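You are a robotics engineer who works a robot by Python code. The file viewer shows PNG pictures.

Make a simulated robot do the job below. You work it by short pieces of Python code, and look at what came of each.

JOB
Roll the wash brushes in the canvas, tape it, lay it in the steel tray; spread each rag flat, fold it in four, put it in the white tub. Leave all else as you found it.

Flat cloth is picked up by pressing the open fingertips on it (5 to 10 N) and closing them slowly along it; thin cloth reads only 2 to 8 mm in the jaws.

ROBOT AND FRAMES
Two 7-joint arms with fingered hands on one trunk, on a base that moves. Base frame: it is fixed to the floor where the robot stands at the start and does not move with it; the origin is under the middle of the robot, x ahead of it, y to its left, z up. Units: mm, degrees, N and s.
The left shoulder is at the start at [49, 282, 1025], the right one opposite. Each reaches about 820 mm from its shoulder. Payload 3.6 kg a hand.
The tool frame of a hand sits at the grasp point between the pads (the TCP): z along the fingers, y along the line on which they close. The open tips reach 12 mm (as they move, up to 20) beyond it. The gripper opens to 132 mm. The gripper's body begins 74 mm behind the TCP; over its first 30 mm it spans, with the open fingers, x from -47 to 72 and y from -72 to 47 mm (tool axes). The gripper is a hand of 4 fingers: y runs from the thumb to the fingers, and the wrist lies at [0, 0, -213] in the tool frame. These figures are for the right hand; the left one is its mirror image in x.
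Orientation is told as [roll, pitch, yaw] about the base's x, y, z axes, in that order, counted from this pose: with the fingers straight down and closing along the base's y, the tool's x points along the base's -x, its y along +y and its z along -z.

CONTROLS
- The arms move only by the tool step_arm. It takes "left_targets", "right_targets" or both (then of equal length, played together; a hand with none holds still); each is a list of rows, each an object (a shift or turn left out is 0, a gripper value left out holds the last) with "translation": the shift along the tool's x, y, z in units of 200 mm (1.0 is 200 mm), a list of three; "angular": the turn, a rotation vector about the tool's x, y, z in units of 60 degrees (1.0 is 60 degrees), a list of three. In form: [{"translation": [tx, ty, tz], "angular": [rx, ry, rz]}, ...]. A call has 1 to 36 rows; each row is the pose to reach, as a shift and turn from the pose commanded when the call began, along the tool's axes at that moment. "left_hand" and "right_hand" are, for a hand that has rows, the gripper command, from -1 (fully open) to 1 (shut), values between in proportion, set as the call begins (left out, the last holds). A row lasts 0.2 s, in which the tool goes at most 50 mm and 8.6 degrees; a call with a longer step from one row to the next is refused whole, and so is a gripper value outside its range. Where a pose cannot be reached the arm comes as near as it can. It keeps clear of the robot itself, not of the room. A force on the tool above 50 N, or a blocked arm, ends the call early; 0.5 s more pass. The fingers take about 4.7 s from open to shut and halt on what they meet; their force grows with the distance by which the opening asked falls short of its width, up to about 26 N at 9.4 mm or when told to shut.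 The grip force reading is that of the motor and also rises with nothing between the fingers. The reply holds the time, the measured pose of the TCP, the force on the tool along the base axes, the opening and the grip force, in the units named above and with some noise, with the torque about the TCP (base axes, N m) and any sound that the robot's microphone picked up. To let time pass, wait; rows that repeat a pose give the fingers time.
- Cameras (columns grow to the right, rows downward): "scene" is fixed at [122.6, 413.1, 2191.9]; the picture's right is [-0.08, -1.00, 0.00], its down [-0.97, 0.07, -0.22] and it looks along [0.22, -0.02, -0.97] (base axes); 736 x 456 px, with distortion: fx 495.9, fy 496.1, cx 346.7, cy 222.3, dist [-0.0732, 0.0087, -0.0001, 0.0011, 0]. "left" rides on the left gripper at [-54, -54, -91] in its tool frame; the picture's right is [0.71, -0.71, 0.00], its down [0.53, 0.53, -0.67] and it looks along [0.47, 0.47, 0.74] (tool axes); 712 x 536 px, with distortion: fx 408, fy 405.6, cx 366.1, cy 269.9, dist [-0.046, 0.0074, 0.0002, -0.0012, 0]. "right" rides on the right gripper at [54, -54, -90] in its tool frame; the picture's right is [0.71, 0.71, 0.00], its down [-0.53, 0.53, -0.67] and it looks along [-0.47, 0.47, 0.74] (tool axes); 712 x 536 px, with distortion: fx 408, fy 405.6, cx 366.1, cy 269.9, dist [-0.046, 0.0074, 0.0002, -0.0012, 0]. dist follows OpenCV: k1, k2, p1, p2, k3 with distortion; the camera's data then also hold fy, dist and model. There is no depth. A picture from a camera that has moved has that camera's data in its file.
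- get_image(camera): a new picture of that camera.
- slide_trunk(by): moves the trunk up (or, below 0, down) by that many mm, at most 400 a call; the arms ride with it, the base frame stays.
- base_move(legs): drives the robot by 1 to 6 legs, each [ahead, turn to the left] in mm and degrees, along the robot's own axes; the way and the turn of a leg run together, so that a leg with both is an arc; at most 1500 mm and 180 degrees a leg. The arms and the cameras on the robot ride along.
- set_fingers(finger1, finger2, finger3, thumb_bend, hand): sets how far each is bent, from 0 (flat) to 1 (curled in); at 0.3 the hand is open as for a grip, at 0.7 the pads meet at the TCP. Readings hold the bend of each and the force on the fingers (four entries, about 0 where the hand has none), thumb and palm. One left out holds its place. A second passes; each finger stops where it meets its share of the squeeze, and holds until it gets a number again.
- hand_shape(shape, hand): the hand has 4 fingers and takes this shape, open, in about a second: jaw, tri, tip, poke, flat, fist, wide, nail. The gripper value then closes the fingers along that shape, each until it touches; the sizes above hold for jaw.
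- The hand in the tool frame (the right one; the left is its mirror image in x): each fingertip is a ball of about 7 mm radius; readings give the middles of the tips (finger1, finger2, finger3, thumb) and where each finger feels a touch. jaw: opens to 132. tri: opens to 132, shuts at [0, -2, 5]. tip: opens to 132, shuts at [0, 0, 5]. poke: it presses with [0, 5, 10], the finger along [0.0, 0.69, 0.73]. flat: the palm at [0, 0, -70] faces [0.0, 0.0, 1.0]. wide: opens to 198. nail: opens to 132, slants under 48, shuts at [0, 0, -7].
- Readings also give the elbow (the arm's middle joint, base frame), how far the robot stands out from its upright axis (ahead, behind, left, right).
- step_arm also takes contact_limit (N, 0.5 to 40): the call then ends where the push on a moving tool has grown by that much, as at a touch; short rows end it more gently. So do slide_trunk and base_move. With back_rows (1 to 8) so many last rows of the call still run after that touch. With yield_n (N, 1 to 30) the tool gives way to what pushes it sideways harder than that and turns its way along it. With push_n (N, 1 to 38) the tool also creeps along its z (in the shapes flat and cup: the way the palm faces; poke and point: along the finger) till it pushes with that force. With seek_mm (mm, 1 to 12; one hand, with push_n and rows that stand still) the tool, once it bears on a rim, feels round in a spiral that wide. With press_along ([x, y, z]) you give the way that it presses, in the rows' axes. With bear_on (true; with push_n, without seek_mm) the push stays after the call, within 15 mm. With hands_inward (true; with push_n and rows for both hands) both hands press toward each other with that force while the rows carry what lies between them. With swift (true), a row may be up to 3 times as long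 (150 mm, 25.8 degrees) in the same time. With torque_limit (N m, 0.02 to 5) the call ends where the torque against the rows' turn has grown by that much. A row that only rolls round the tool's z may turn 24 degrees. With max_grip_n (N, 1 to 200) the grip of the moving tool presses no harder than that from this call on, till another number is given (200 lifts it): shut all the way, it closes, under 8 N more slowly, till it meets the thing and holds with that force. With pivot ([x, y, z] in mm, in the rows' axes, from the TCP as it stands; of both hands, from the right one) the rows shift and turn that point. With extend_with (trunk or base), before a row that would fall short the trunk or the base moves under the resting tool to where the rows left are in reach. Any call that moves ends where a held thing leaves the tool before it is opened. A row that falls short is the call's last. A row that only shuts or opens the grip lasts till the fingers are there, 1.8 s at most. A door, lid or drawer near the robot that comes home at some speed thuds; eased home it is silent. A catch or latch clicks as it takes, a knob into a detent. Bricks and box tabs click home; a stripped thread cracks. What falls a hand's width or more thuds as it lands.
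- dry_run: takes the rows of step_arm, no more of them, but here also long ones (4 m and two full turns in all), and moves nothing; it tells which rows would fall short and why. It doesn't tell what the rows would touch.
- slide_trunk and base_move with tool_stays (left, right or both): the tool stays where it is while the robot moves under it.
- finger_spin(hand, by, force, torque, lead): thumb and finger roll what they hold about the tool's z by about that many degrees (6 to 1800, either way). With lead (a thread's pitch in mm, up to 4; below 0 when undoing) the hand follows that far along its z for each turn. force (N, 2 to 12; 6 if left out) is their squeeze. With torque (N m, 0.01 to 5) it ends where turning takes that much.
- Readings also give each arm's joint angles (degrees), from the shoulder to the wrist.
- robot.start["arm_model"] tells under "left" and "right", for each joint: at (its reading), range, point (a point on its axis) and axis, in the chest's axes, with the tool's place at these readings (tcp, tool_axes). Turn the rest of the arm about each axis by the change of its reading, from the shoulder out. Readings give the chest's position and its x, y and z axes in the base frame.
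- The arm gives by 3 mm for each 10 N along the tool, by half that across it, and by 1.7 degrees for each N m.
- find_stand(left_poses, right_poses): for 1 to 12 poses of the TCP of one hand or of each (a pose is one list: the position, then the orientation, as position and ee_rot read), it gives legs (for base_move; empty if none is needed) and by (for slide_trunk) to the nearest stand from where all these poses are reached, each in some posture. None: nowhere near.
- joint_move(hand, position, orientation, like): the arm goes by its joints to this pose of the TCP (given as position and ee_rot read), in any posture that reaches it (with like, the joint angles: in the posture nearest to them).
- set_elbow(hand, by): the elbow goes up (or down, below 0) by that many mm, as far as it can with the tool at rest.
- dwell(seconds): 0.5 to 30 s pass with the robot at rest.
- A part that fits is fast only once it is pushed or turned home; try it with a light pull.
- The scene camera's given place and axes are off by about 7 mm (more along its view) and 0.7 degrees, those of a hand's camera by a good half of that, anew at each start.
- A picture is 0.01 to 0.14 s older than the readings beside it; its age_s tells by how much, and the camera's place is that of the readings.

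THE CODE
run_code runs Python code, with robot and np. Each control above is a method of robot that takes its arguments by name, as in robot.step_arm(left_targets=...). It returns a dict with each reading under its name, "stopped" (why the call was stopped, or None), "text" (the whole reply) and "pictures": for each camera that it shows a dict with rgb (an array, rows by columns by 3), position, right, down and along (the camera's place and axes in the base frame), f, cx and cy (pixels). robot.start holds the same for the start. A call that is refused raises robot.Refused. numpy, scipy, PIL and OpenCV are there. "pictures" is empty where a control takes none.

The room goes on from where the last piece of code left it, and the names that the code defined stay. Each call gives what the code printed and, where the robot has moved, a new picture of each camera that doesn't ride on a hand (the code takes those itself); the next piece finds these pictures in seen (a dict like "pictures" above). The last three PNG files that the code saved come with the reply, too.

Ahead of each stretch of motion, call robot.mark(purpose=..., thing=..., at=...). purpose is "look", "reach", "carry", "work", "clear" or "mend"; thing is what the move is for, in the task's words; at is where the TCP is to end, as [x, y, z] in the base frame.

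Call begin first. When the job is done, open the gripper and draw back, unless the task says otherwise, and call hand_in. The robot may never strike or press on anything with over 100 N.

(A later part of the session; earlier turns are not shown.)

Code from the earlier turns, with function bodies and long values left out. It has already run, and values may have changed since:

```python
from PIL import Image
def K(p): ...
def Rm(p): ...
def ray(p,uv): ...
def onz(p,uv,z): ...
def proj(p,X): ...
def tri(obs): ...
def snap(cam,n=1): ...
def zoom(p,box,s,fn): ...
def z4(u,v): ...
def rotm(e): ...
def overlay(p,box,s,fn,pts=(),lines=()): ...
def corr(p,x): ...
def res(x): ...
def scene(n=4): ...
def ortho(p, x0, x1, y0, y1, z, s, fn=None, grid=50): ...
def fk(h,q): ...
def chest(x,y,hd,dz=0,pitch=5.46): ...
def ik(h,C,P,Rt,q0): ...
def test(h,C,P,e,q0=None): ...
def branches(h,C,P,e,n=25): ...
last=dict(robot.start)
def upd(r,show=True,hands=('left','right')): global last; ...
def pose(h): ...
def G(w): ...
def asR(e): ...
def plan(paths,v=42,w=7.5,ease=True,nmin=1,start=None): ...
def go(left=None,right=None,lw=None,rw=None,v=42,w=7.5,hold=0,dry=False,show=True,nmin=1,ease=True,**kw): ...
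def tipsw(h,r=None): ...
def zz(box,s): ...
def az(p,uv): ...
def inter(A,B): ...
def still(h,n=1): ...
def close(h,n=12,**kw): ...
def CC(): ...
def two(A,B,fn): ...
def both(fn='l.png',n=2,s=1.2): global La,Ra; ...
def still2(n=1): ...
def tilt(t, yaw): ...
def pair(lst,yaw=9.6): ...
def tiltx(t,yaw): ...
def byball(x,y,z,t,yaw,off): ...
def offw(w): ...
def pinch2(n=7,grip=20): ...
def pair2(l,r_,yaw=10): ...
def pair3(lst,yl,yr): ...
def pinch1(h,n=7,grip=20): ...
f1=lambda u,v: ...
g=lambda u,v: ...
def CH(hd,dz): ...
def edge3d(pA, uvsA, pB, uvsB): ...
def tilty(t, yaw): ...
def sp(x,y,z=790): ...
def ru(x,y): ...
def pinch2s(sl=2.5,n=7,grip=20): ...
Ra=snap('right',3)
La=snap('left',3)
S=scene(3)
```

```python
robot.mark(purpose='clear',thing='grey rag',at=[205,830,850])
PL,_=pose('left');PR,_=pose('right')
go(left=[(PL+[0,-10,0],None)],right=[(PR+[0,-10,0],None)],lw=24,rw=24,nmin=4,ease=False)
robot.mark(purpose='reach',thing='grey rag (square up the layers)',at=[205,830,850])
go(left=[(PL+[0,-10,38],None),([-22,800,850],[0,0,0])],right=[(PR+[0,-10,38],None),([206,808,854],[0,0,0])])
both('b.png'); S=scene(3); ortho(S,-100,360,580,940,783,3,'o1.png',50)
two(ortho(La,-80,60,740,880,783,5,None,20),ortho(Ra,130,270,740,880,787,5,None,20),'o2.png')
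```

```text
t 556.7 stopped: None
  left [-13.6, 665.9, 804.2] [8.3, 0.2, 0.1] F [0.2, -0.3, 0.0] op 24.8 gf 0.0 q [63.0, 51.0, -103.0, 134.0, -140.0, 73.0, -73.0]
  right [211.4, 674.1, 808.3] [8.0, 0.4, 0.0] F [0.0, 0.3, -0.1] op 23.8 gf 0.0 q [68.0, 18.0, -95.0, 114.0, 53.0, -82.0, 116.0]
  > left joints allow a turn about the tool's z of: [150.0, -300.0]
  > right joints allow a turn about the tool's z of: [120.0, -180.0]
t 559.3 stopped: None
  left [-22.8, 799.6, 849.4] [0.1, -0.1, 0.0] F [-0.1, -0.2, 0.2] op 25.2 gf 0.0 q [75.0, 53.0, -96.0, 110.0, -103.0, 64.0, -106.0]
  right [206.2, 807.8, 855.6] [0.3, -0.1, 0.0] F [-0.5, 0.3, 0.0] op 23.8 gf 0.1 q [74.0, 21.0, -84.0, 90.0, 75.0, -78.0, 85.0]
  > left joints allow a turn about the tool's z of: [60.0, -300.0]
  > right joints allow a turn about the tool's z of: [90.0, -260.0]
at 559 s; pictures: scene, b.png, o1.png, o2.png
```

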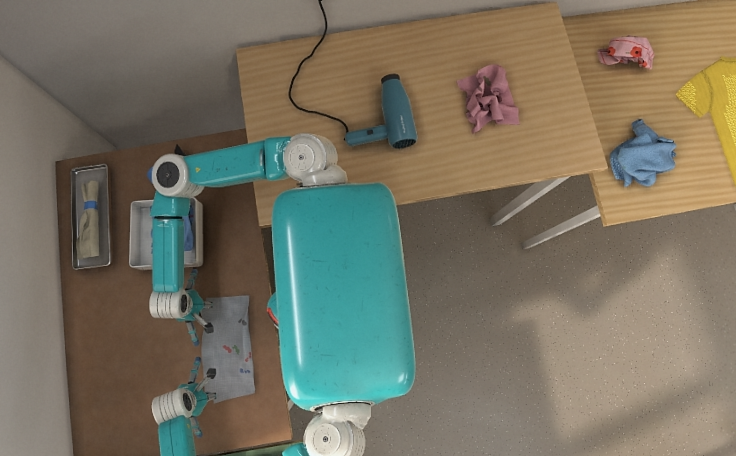

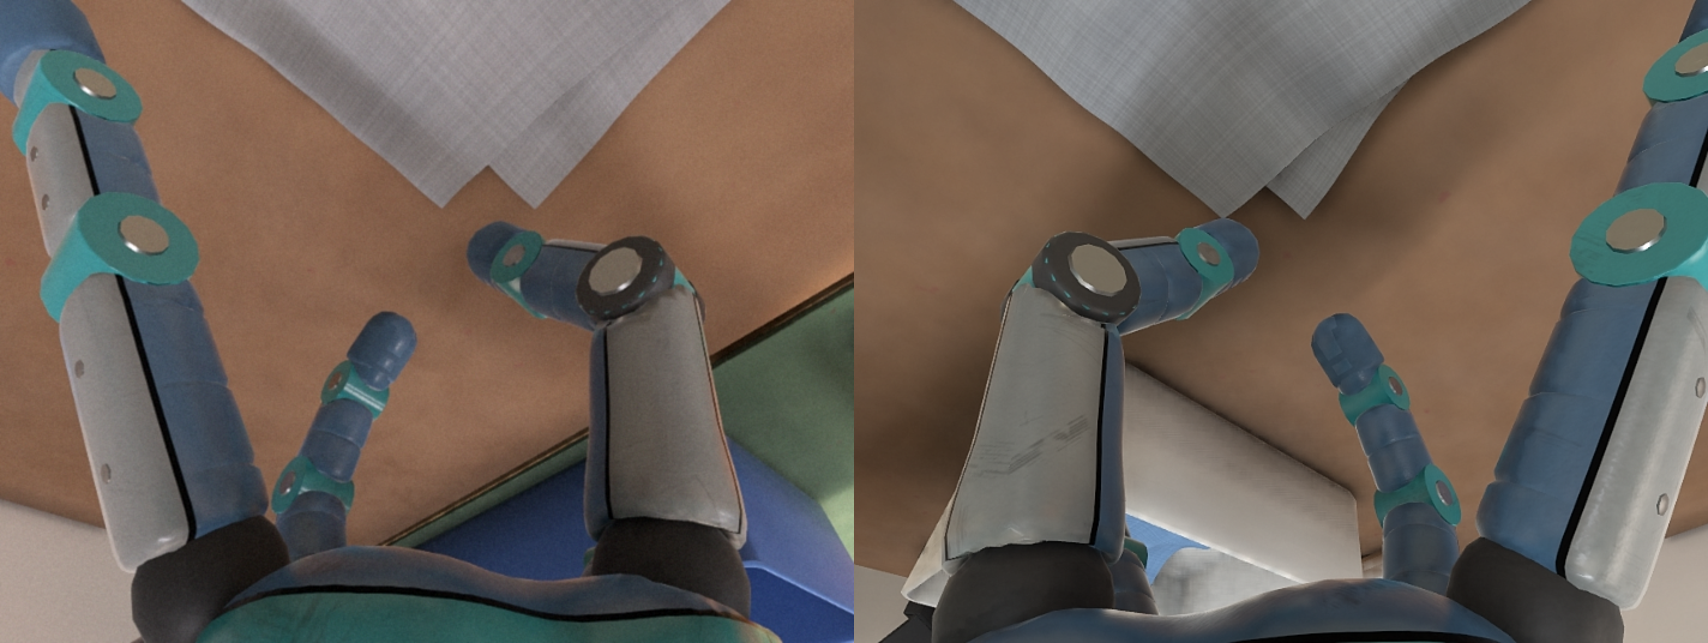

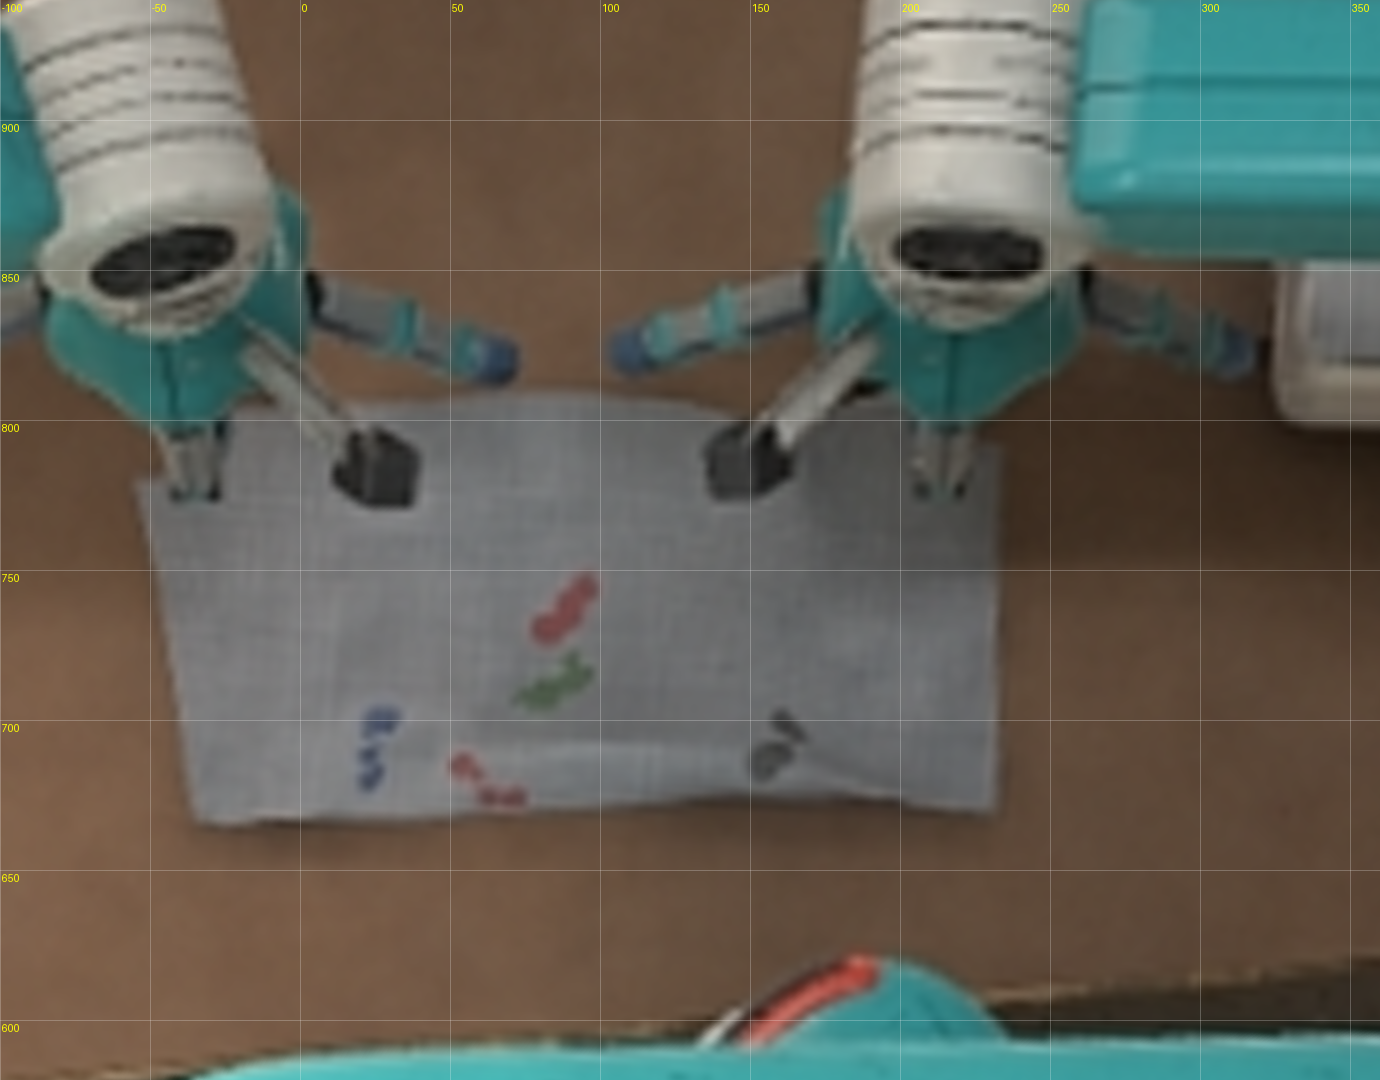

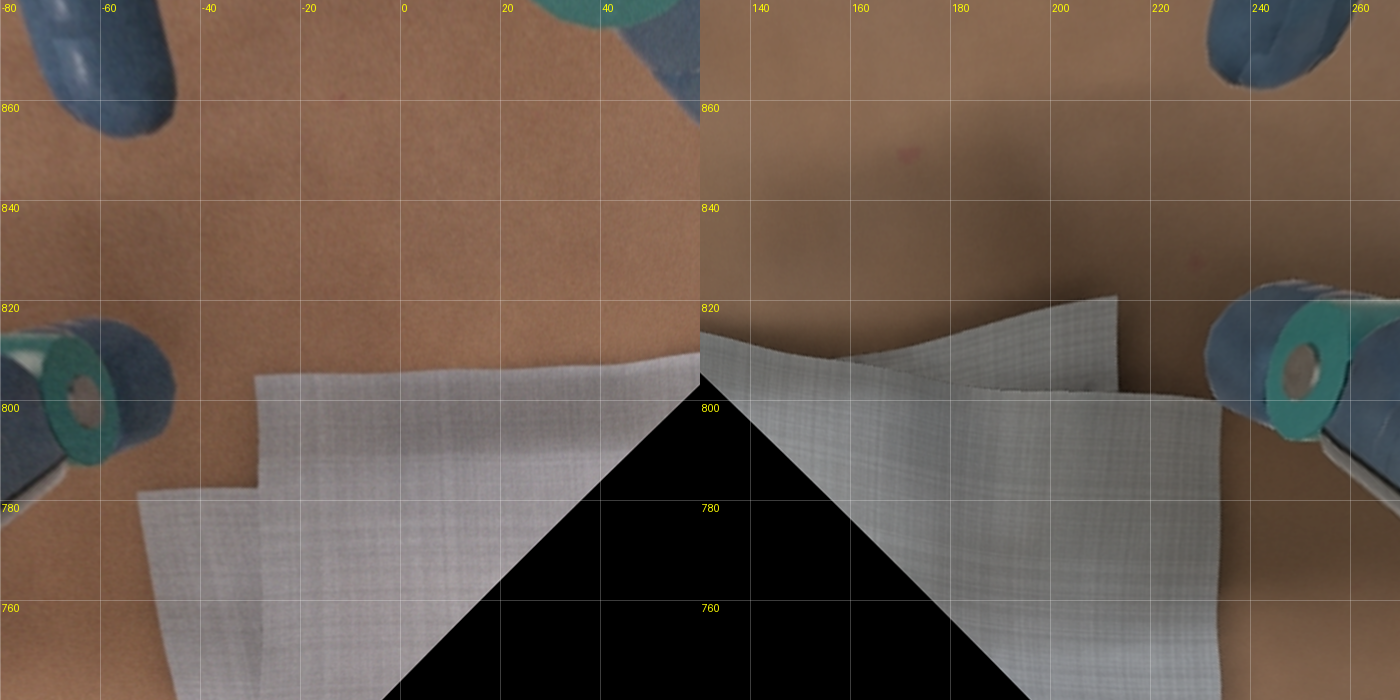

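```python
go(left=[([-20,815,815],tiltx(-4,0)),([-20,815,796],tiltx(-4,0))],right=[([206,830,819],tiltx(-4,0)),([206,830,801],tiltx(-4,0))],v=25)
upd(robot.step_arm(**still2(4),push_n=3),show=False)
both('b0.png')
robot.mark(purpose='work',thing='grey rag (square up the layers)',at=[209,820,798])
PL,_=pose('left');PR,_=pose('right')
go(left=[(PL+[-20,-12,0],None)],right=[(PR+[3,-10,0],None)],nmin=6,ease=False,push_n=3)
both('b.png'); S=scene(3); ortho(S,-100,360,580,940,783,3,'o1.png',50)
```

```text
t 561.2 stopped: None
  left [-20.0, 815.6, 796.5] [3.7, -0.1, 0.1] F [0.0, -0.6, 0.2] op 25.2 gf 0.0 q [70.0, 48.0, -98.0, 103.0, -111.0, 59.0, -104.0]
  right [205.8, 829.8, 800.2] [3.9, 0.0, -0.1] F [-0.3, 0.2, 0.2] op 23.8 gf 0.0 q [71.0, 18.0, -88.0, 81.0, 69.0, -71.0, 83.0]
  > left joints allow a turn about the tool's z of: [70.0, -320.0]
  > right joints allow a turn about the tool's z of: [120.0, -260.0]
t 564.0 stopped: None
  left [-39.3, 803.9, 793.8] [3.7, -0.1, 0.1] F [0.7, 0.3, 3.9] op 25.5 gf 0.0 q [69.0, 51.0, -98.0, 106.0, -113.0, 58.0, -104.0]
  right [208.6, 820.1, 798.6] [3.9, 0.1, -0.1] F [-0.6, 1.2, 4.2] op 23.4 gf 0.0 q [70.0, 18.0, -88.0, 84.0, 68.0, -72.0, 85.0]
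  > left joints allow a turn about the tool's z of: [90.0, -320.0]
  > right joints allow a turn about the tool's z of: [120.0, -260.0]
at 564 s; pictures: scene, b0.png, b.png, o1.png
```

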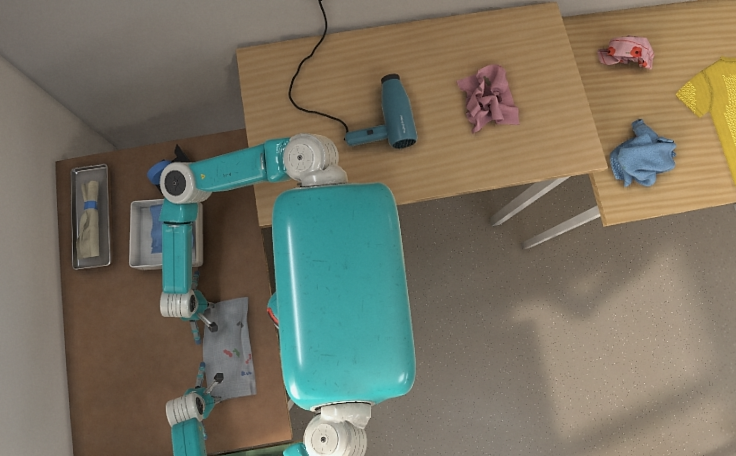

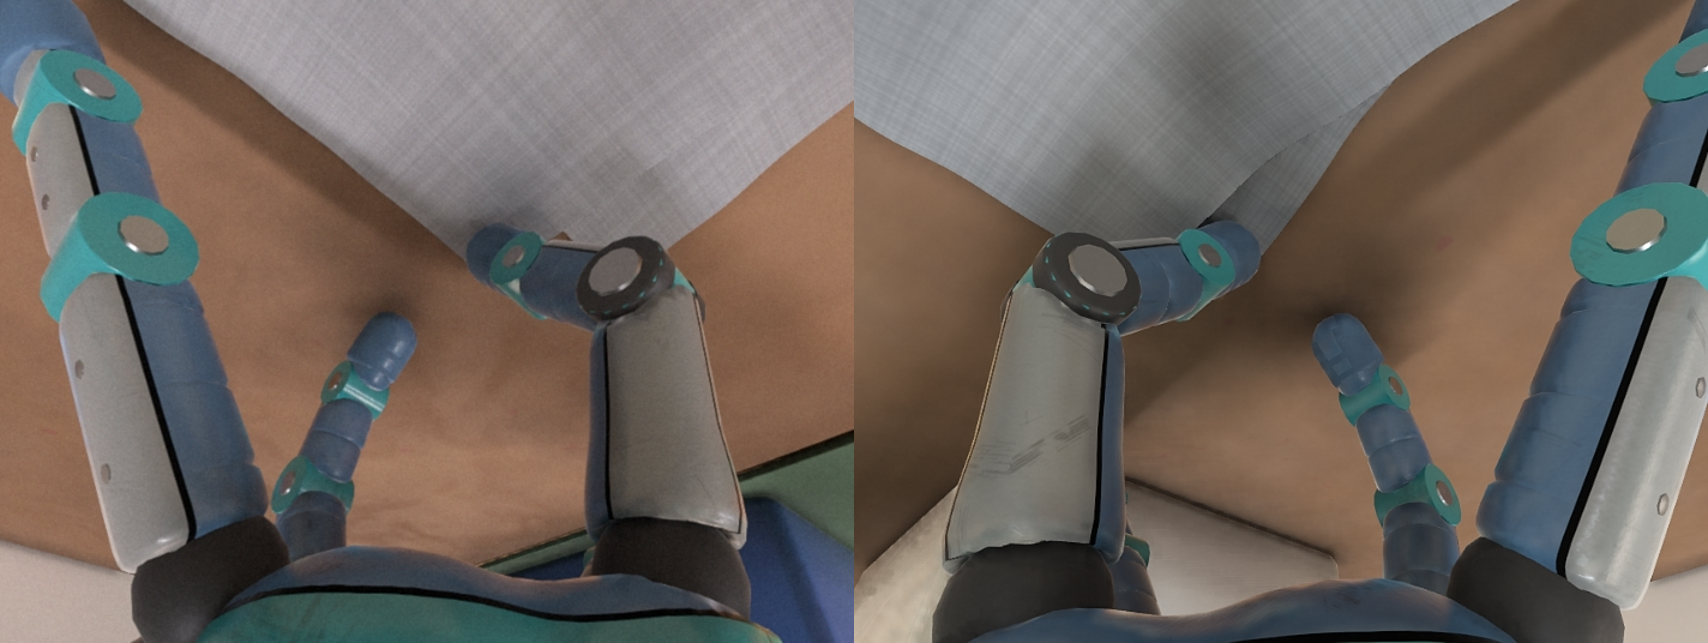

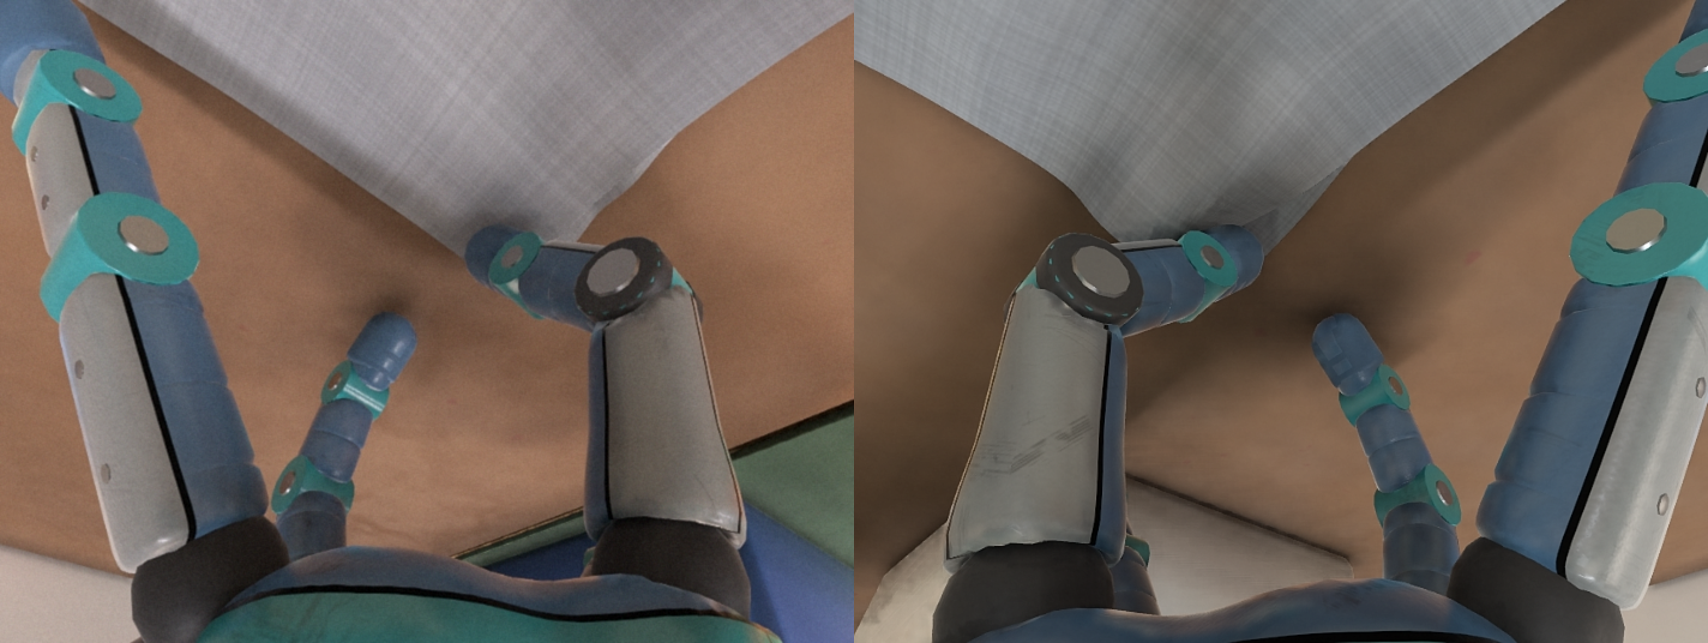

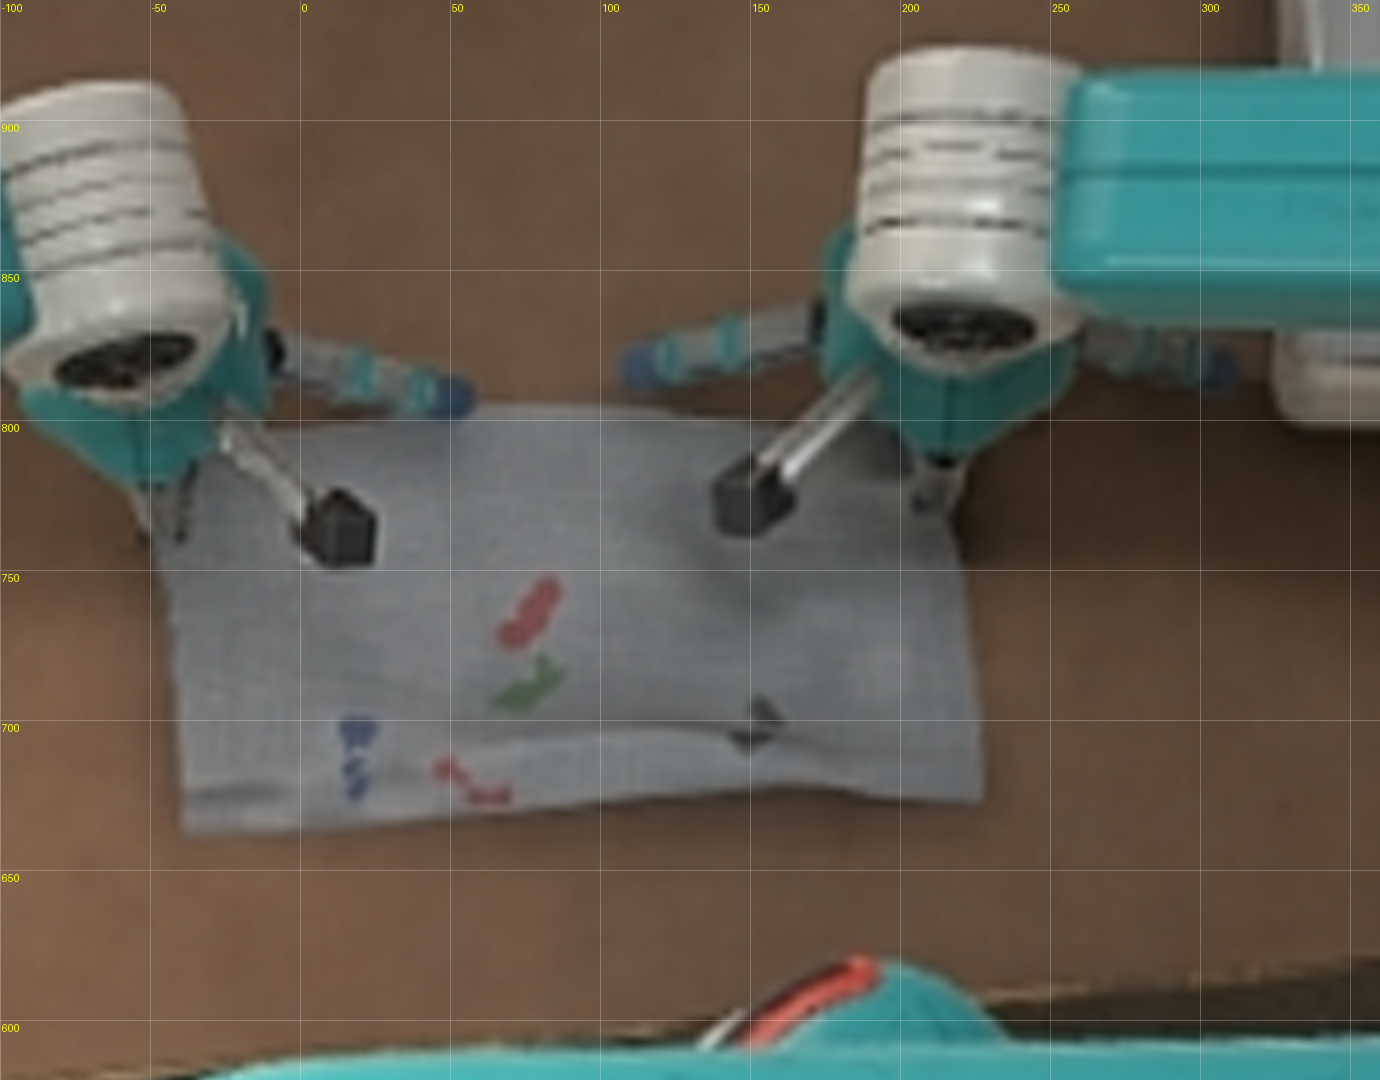

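```python
robot.mark(purpose='reach',thing='grey rag (second fold)',at=[88,740,850])
PL,_=pose('left');PR,_=pose('right')
go(left=[(PL+[0,0,35],None),([-120,750,900],[0,0,0])],right=[(PR+[0,0,35],None),([200,760,885],[0,0,45])],rw=None)
both('b.png'); S=scene(3); ortho(S,-100,360,580,940,784,3,'o1.png',50)
```

```text
t 566.6 stopped: None
  left [-119.9, 749.7, 899.1] [0.4, 0.1, -0.4] F [-0.1, -0.7, 0.5] op 24.5 gf 0.0 q [76.0, 76.0, -96.0, 126.0, -102.0, 64.0, -113.0]
  right [200.4, 758.9, 882.7] [0.0, -0.2, 45.0] F [-0.3, 0.2, 0.1] op 24.5 gf 0.1 q [80.0, 22.0, -86.0, 101.0, 78.0, -78.0, 52.0]
  > left joints allow a turn about the tool's z of: [60.0, -290.0]
  > right joints allow a turn about the tool's z of: [140.0, -220.0]
at 567 s; pictures: scene, b.png, o1.png
```

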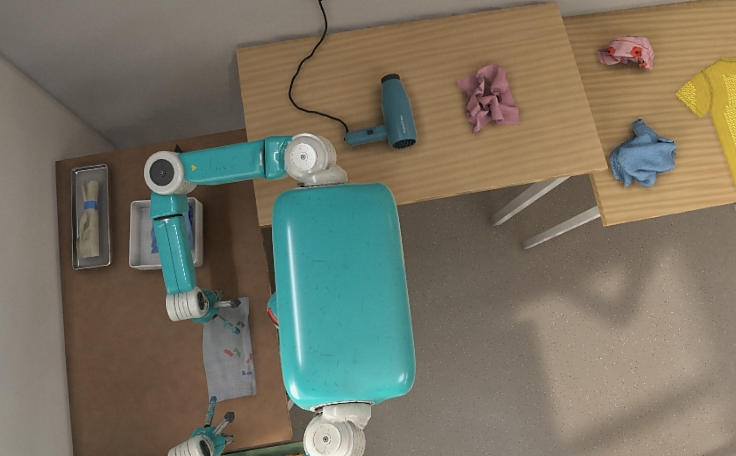

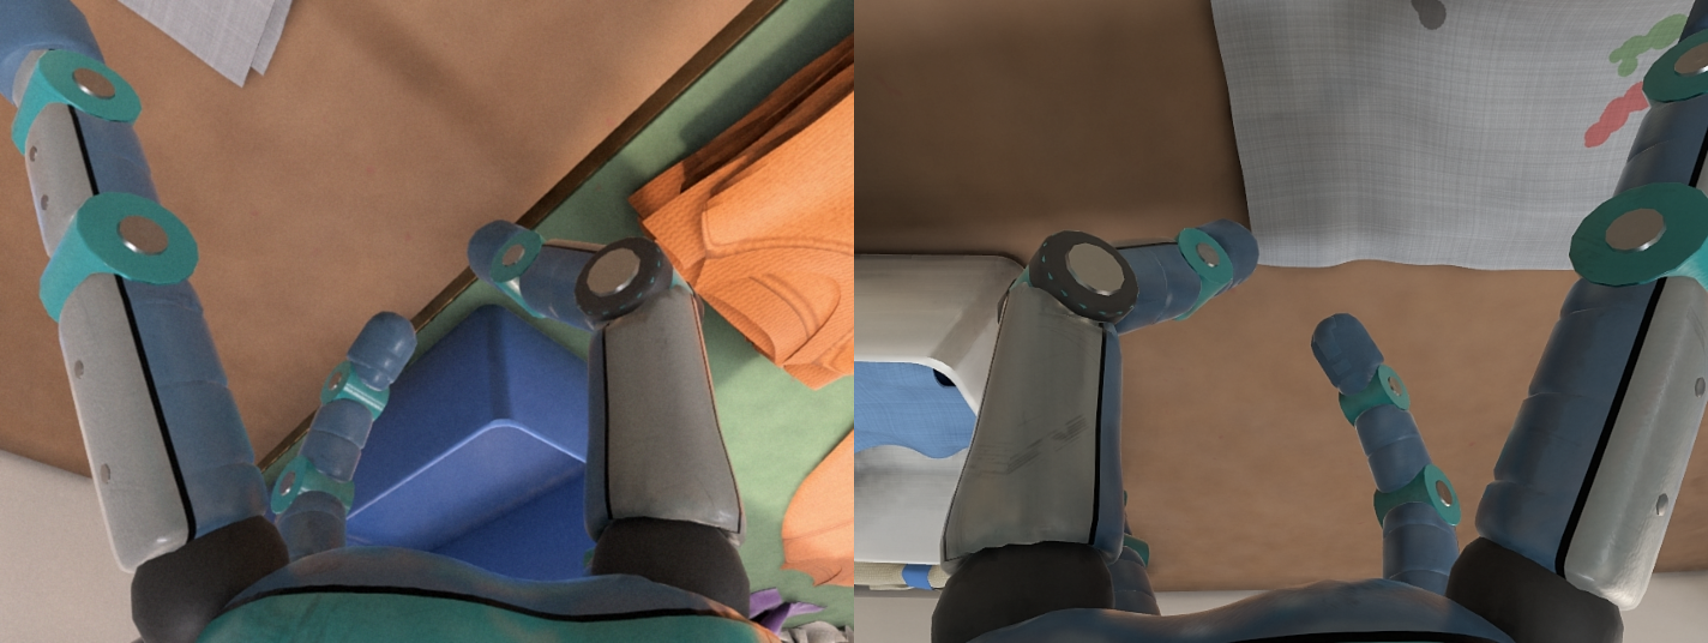

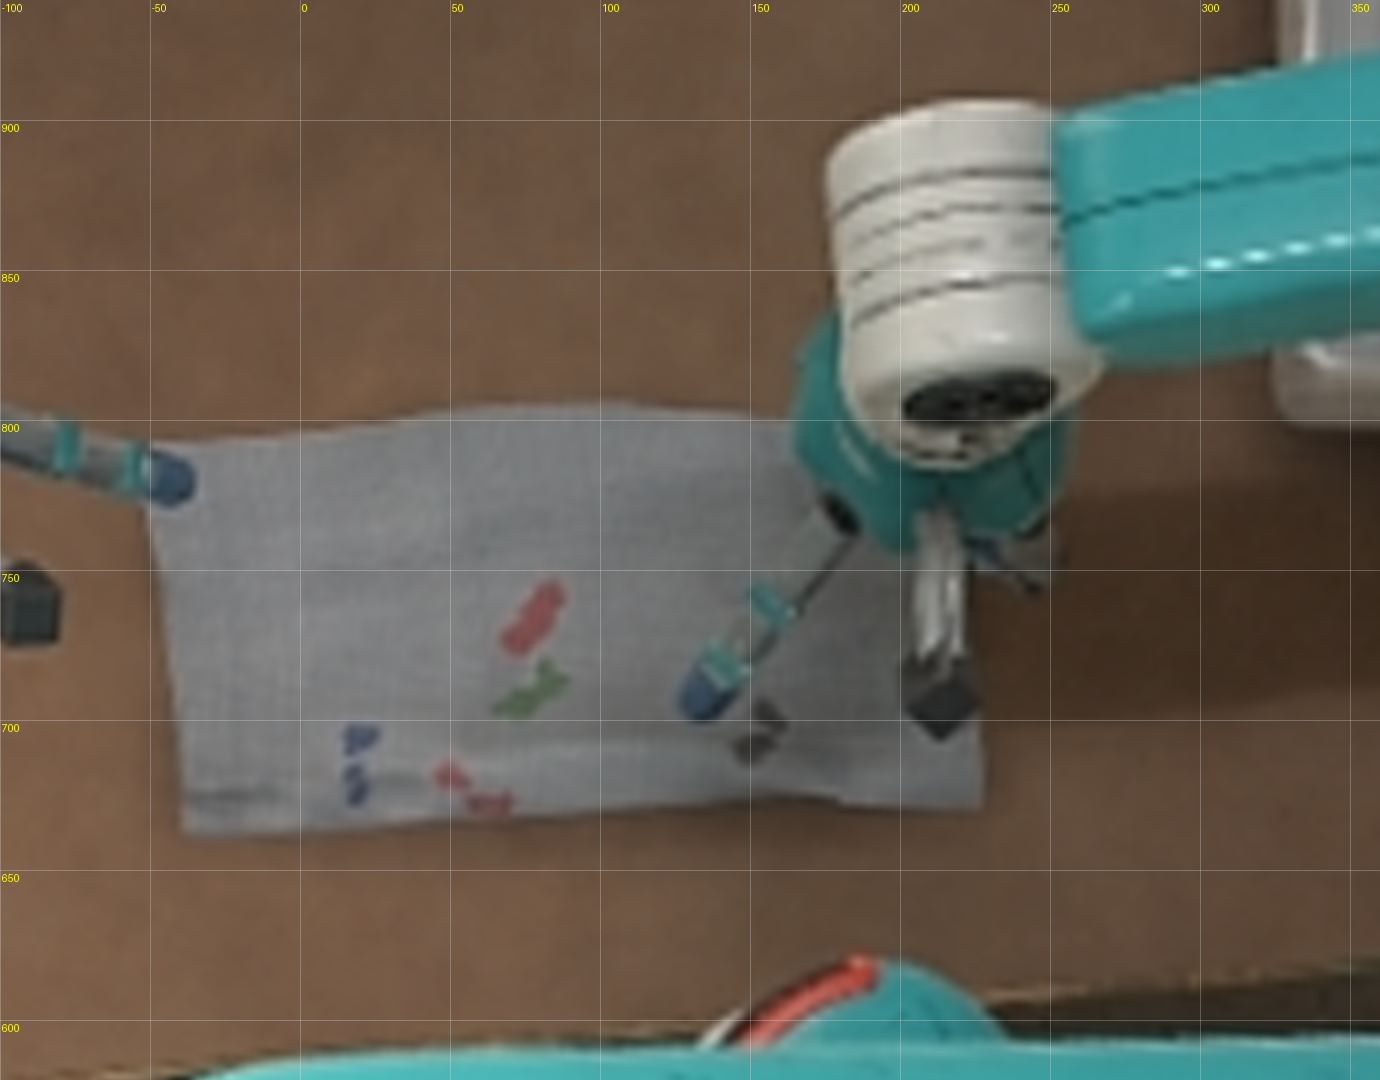

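```python
robot.mark(purpose='reach',thing='grey rag (second fold)',at=[89,736,802])
go(right=[([98,737,845],[0,0,88]),([89,736,820],[0,0,94]),([89,736,802],[0,0,94])],rw=35,v=28)
Ra=snap('right',2); Image.fromarray(Ra['rgb']).save('r0.png')
pinch1('right')
print(last['right_fingertips'])
Ra=snap('right',2); two(Image.open('r0.png'),Image.fromarray(Ra['rgb']),'r.png')
```

```text
t 569.6 stopped: None
  right [89.3, 736.2, 802.7] [-0.2, -0.1, 94.0] F [-0.5, 0.5, 0.4] op 33.9 gf 0.1 q [78.0, -2.0, -94.0, 73.0, 77.0, -70.0, 1.0]
  > right joints allow a turn about the tool's z of: [180.0, -170.0]
t 573.6 stopped: None
  right [88.1, 735.8, 797.1] [0.0, -0.1, 94.0] F [-0.9, 0.4, 6.3] op 1.4 gf 19.9 q [77.0, -3.0, -94.0, 72.0, 77.0, -70.0, 0.0]
  > right joints allow a turn about the tool's z of: [180.0, -170.0]
[[83.3, 0.2, 1.5], [0.0, 9.9, 5.6], [-83.3, -0.6, 0.9], [0.1, -3.2, 5.3]]
at 574 s; pictures: scene, r0.png, r.png
```

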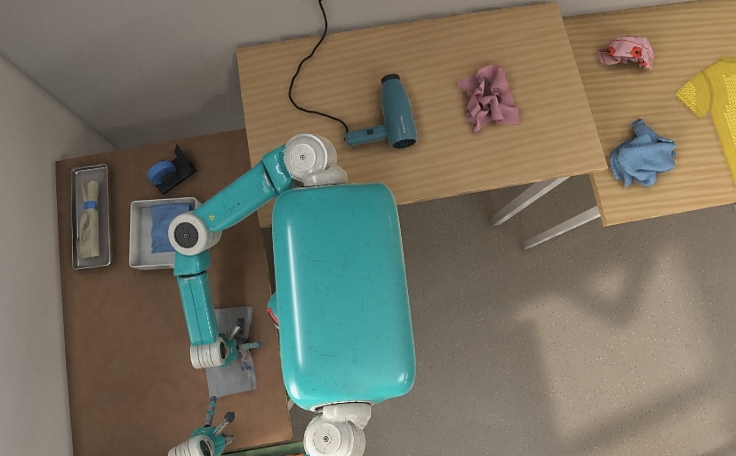

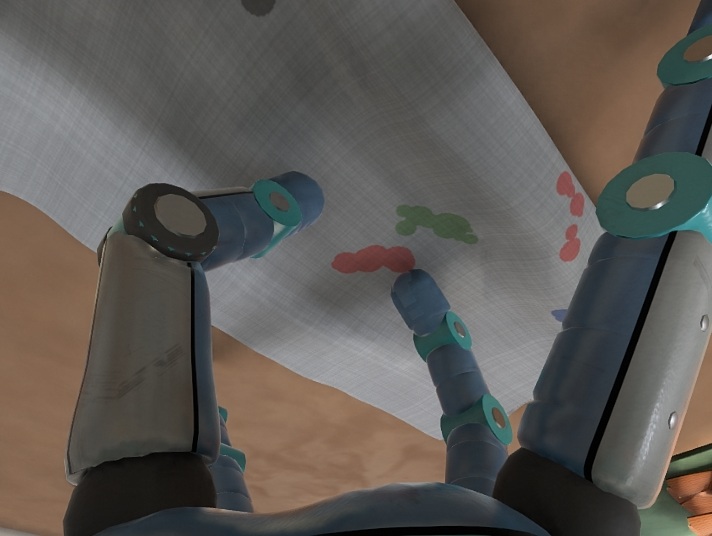

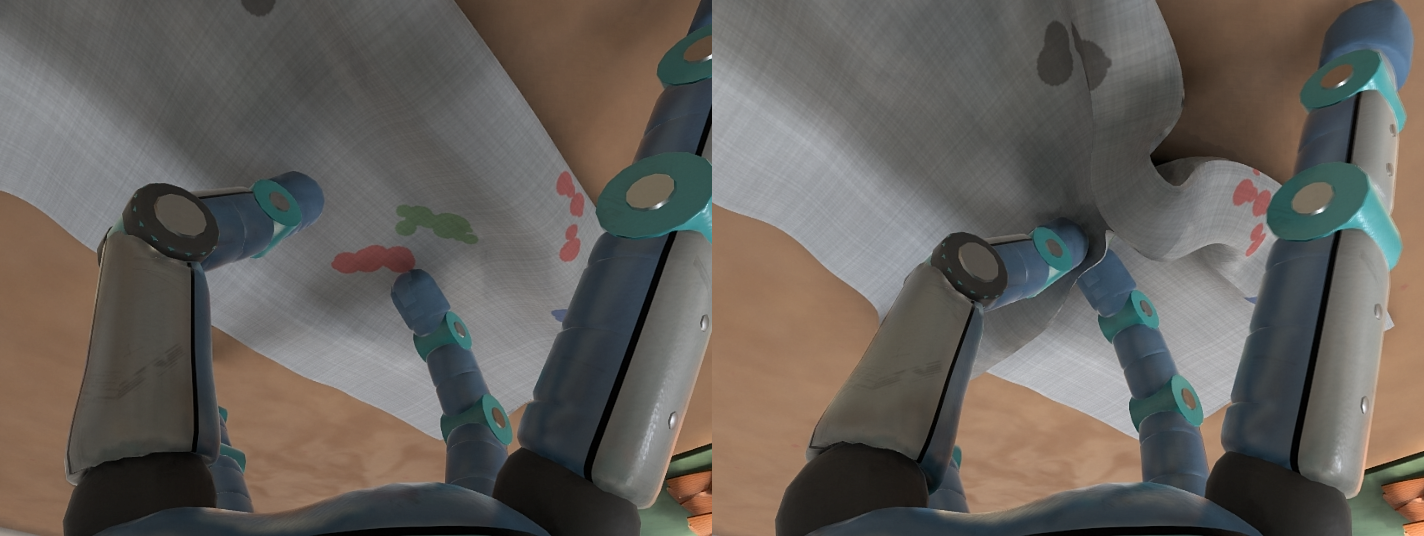

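```python
robot.mark(purpose='work',thing='grey rag (second fold)',at=[85,745,955])
go(right=[([88,737,865],[0,0,94])],v=20)
both('b.png'); S=scene(3); ortho(S,-100,360,580,940,783,3,'o1.png',50)
```

```text
t 575.3 stopped: None
  right [89.2, 737.9, 862.6] [-0.1, 0.4, 94.0] F [-0.3, 0.1, -0.2] op 1.0 gf 20.3 q [83.0, 2.0, -88.0, 80.0, 80.0, -76.0, 2.0]
  > right joints allow a turn about the tool's z of: [180.0, -170.0]
at 575 s; pictures: scene, b.png, o1.png
```

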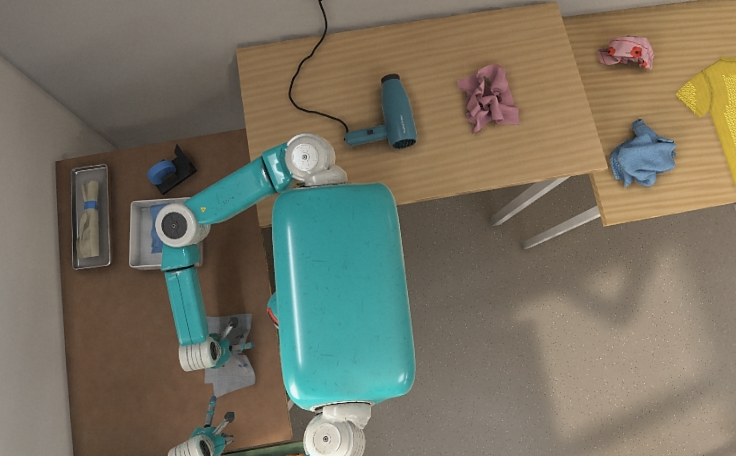

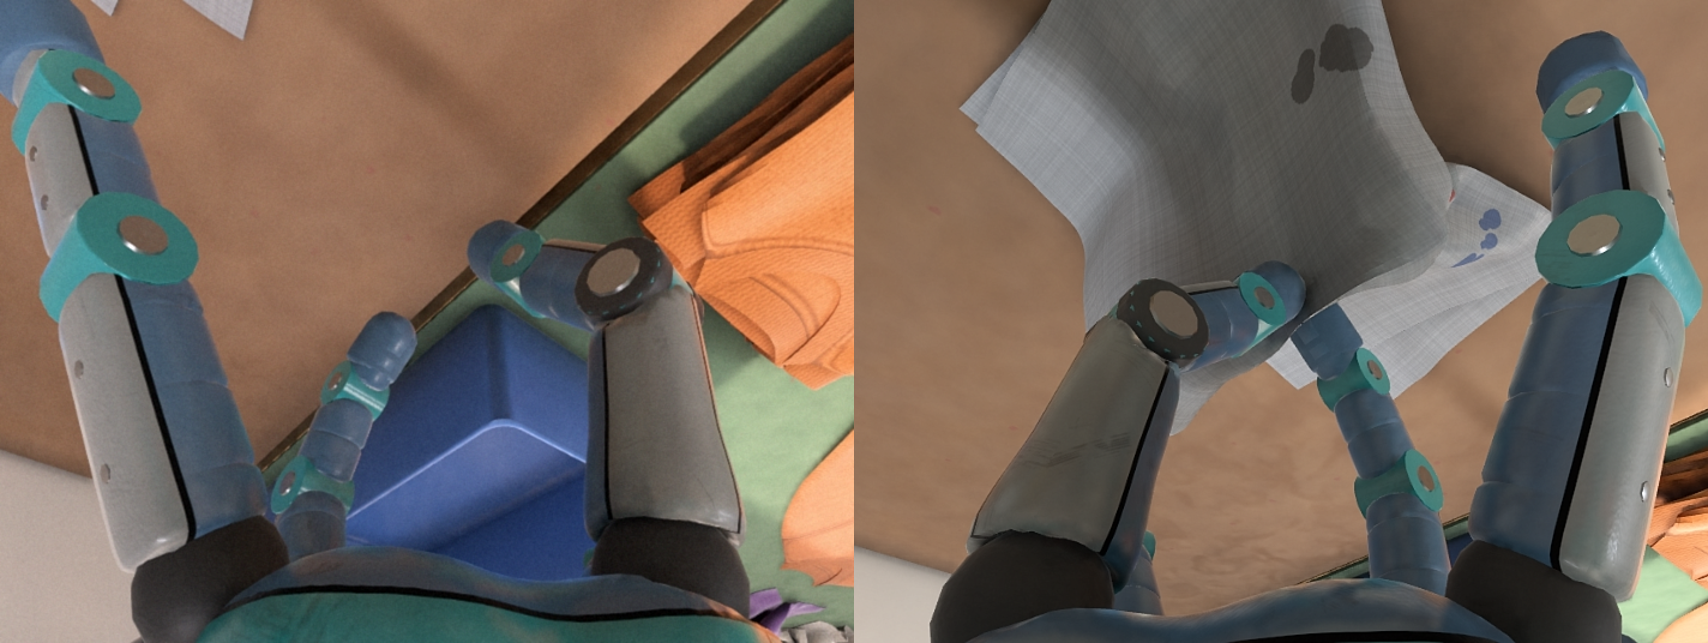

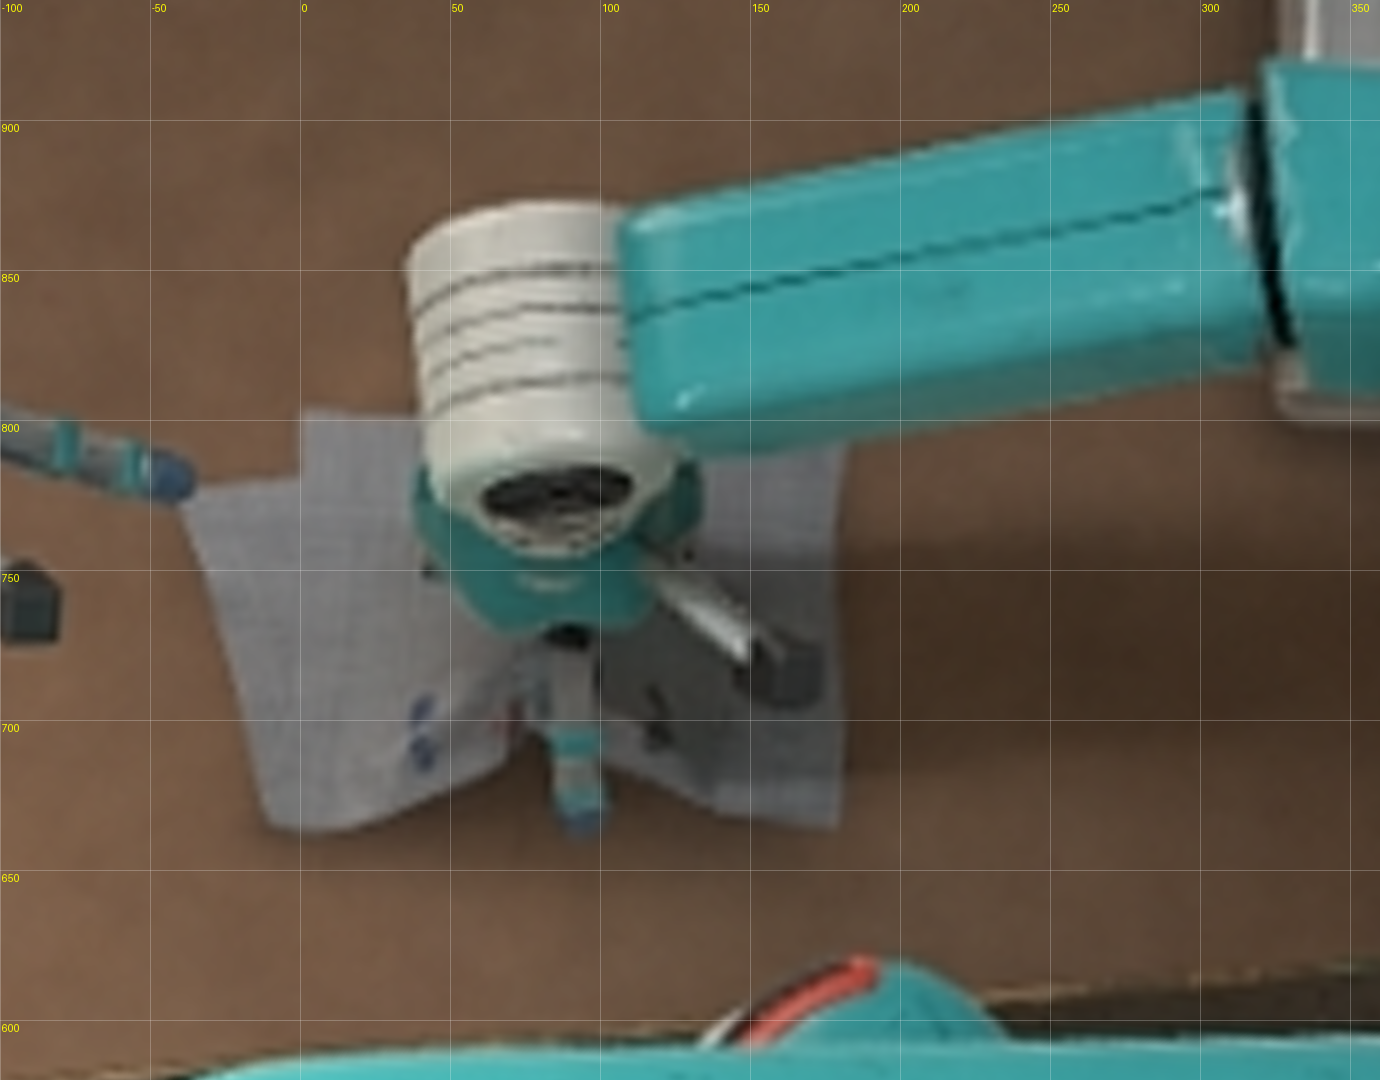

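```python
go(right=[([88,738,895],[0,0,94])],v=15)
both('b.png'); S=scene(3); ortho(S,-100,360,580,940,783,3,'o1.png',50)
```

```text
t 576.6 stopped: None
  right [88.3, 737.9, 894.8] [-0.2, -0.1, 94.1] F [-0.3, 0.1, -0.1] op 1.0 gf 19.8 q [86.0, 3.0, -85.0, 83.0, 82.0, -79.0, 4.0]
  > right joints allow a turn about the tool's z of: [170.0, -170.0]
at 577 s; pictures: scene, b.png, o1.png
```

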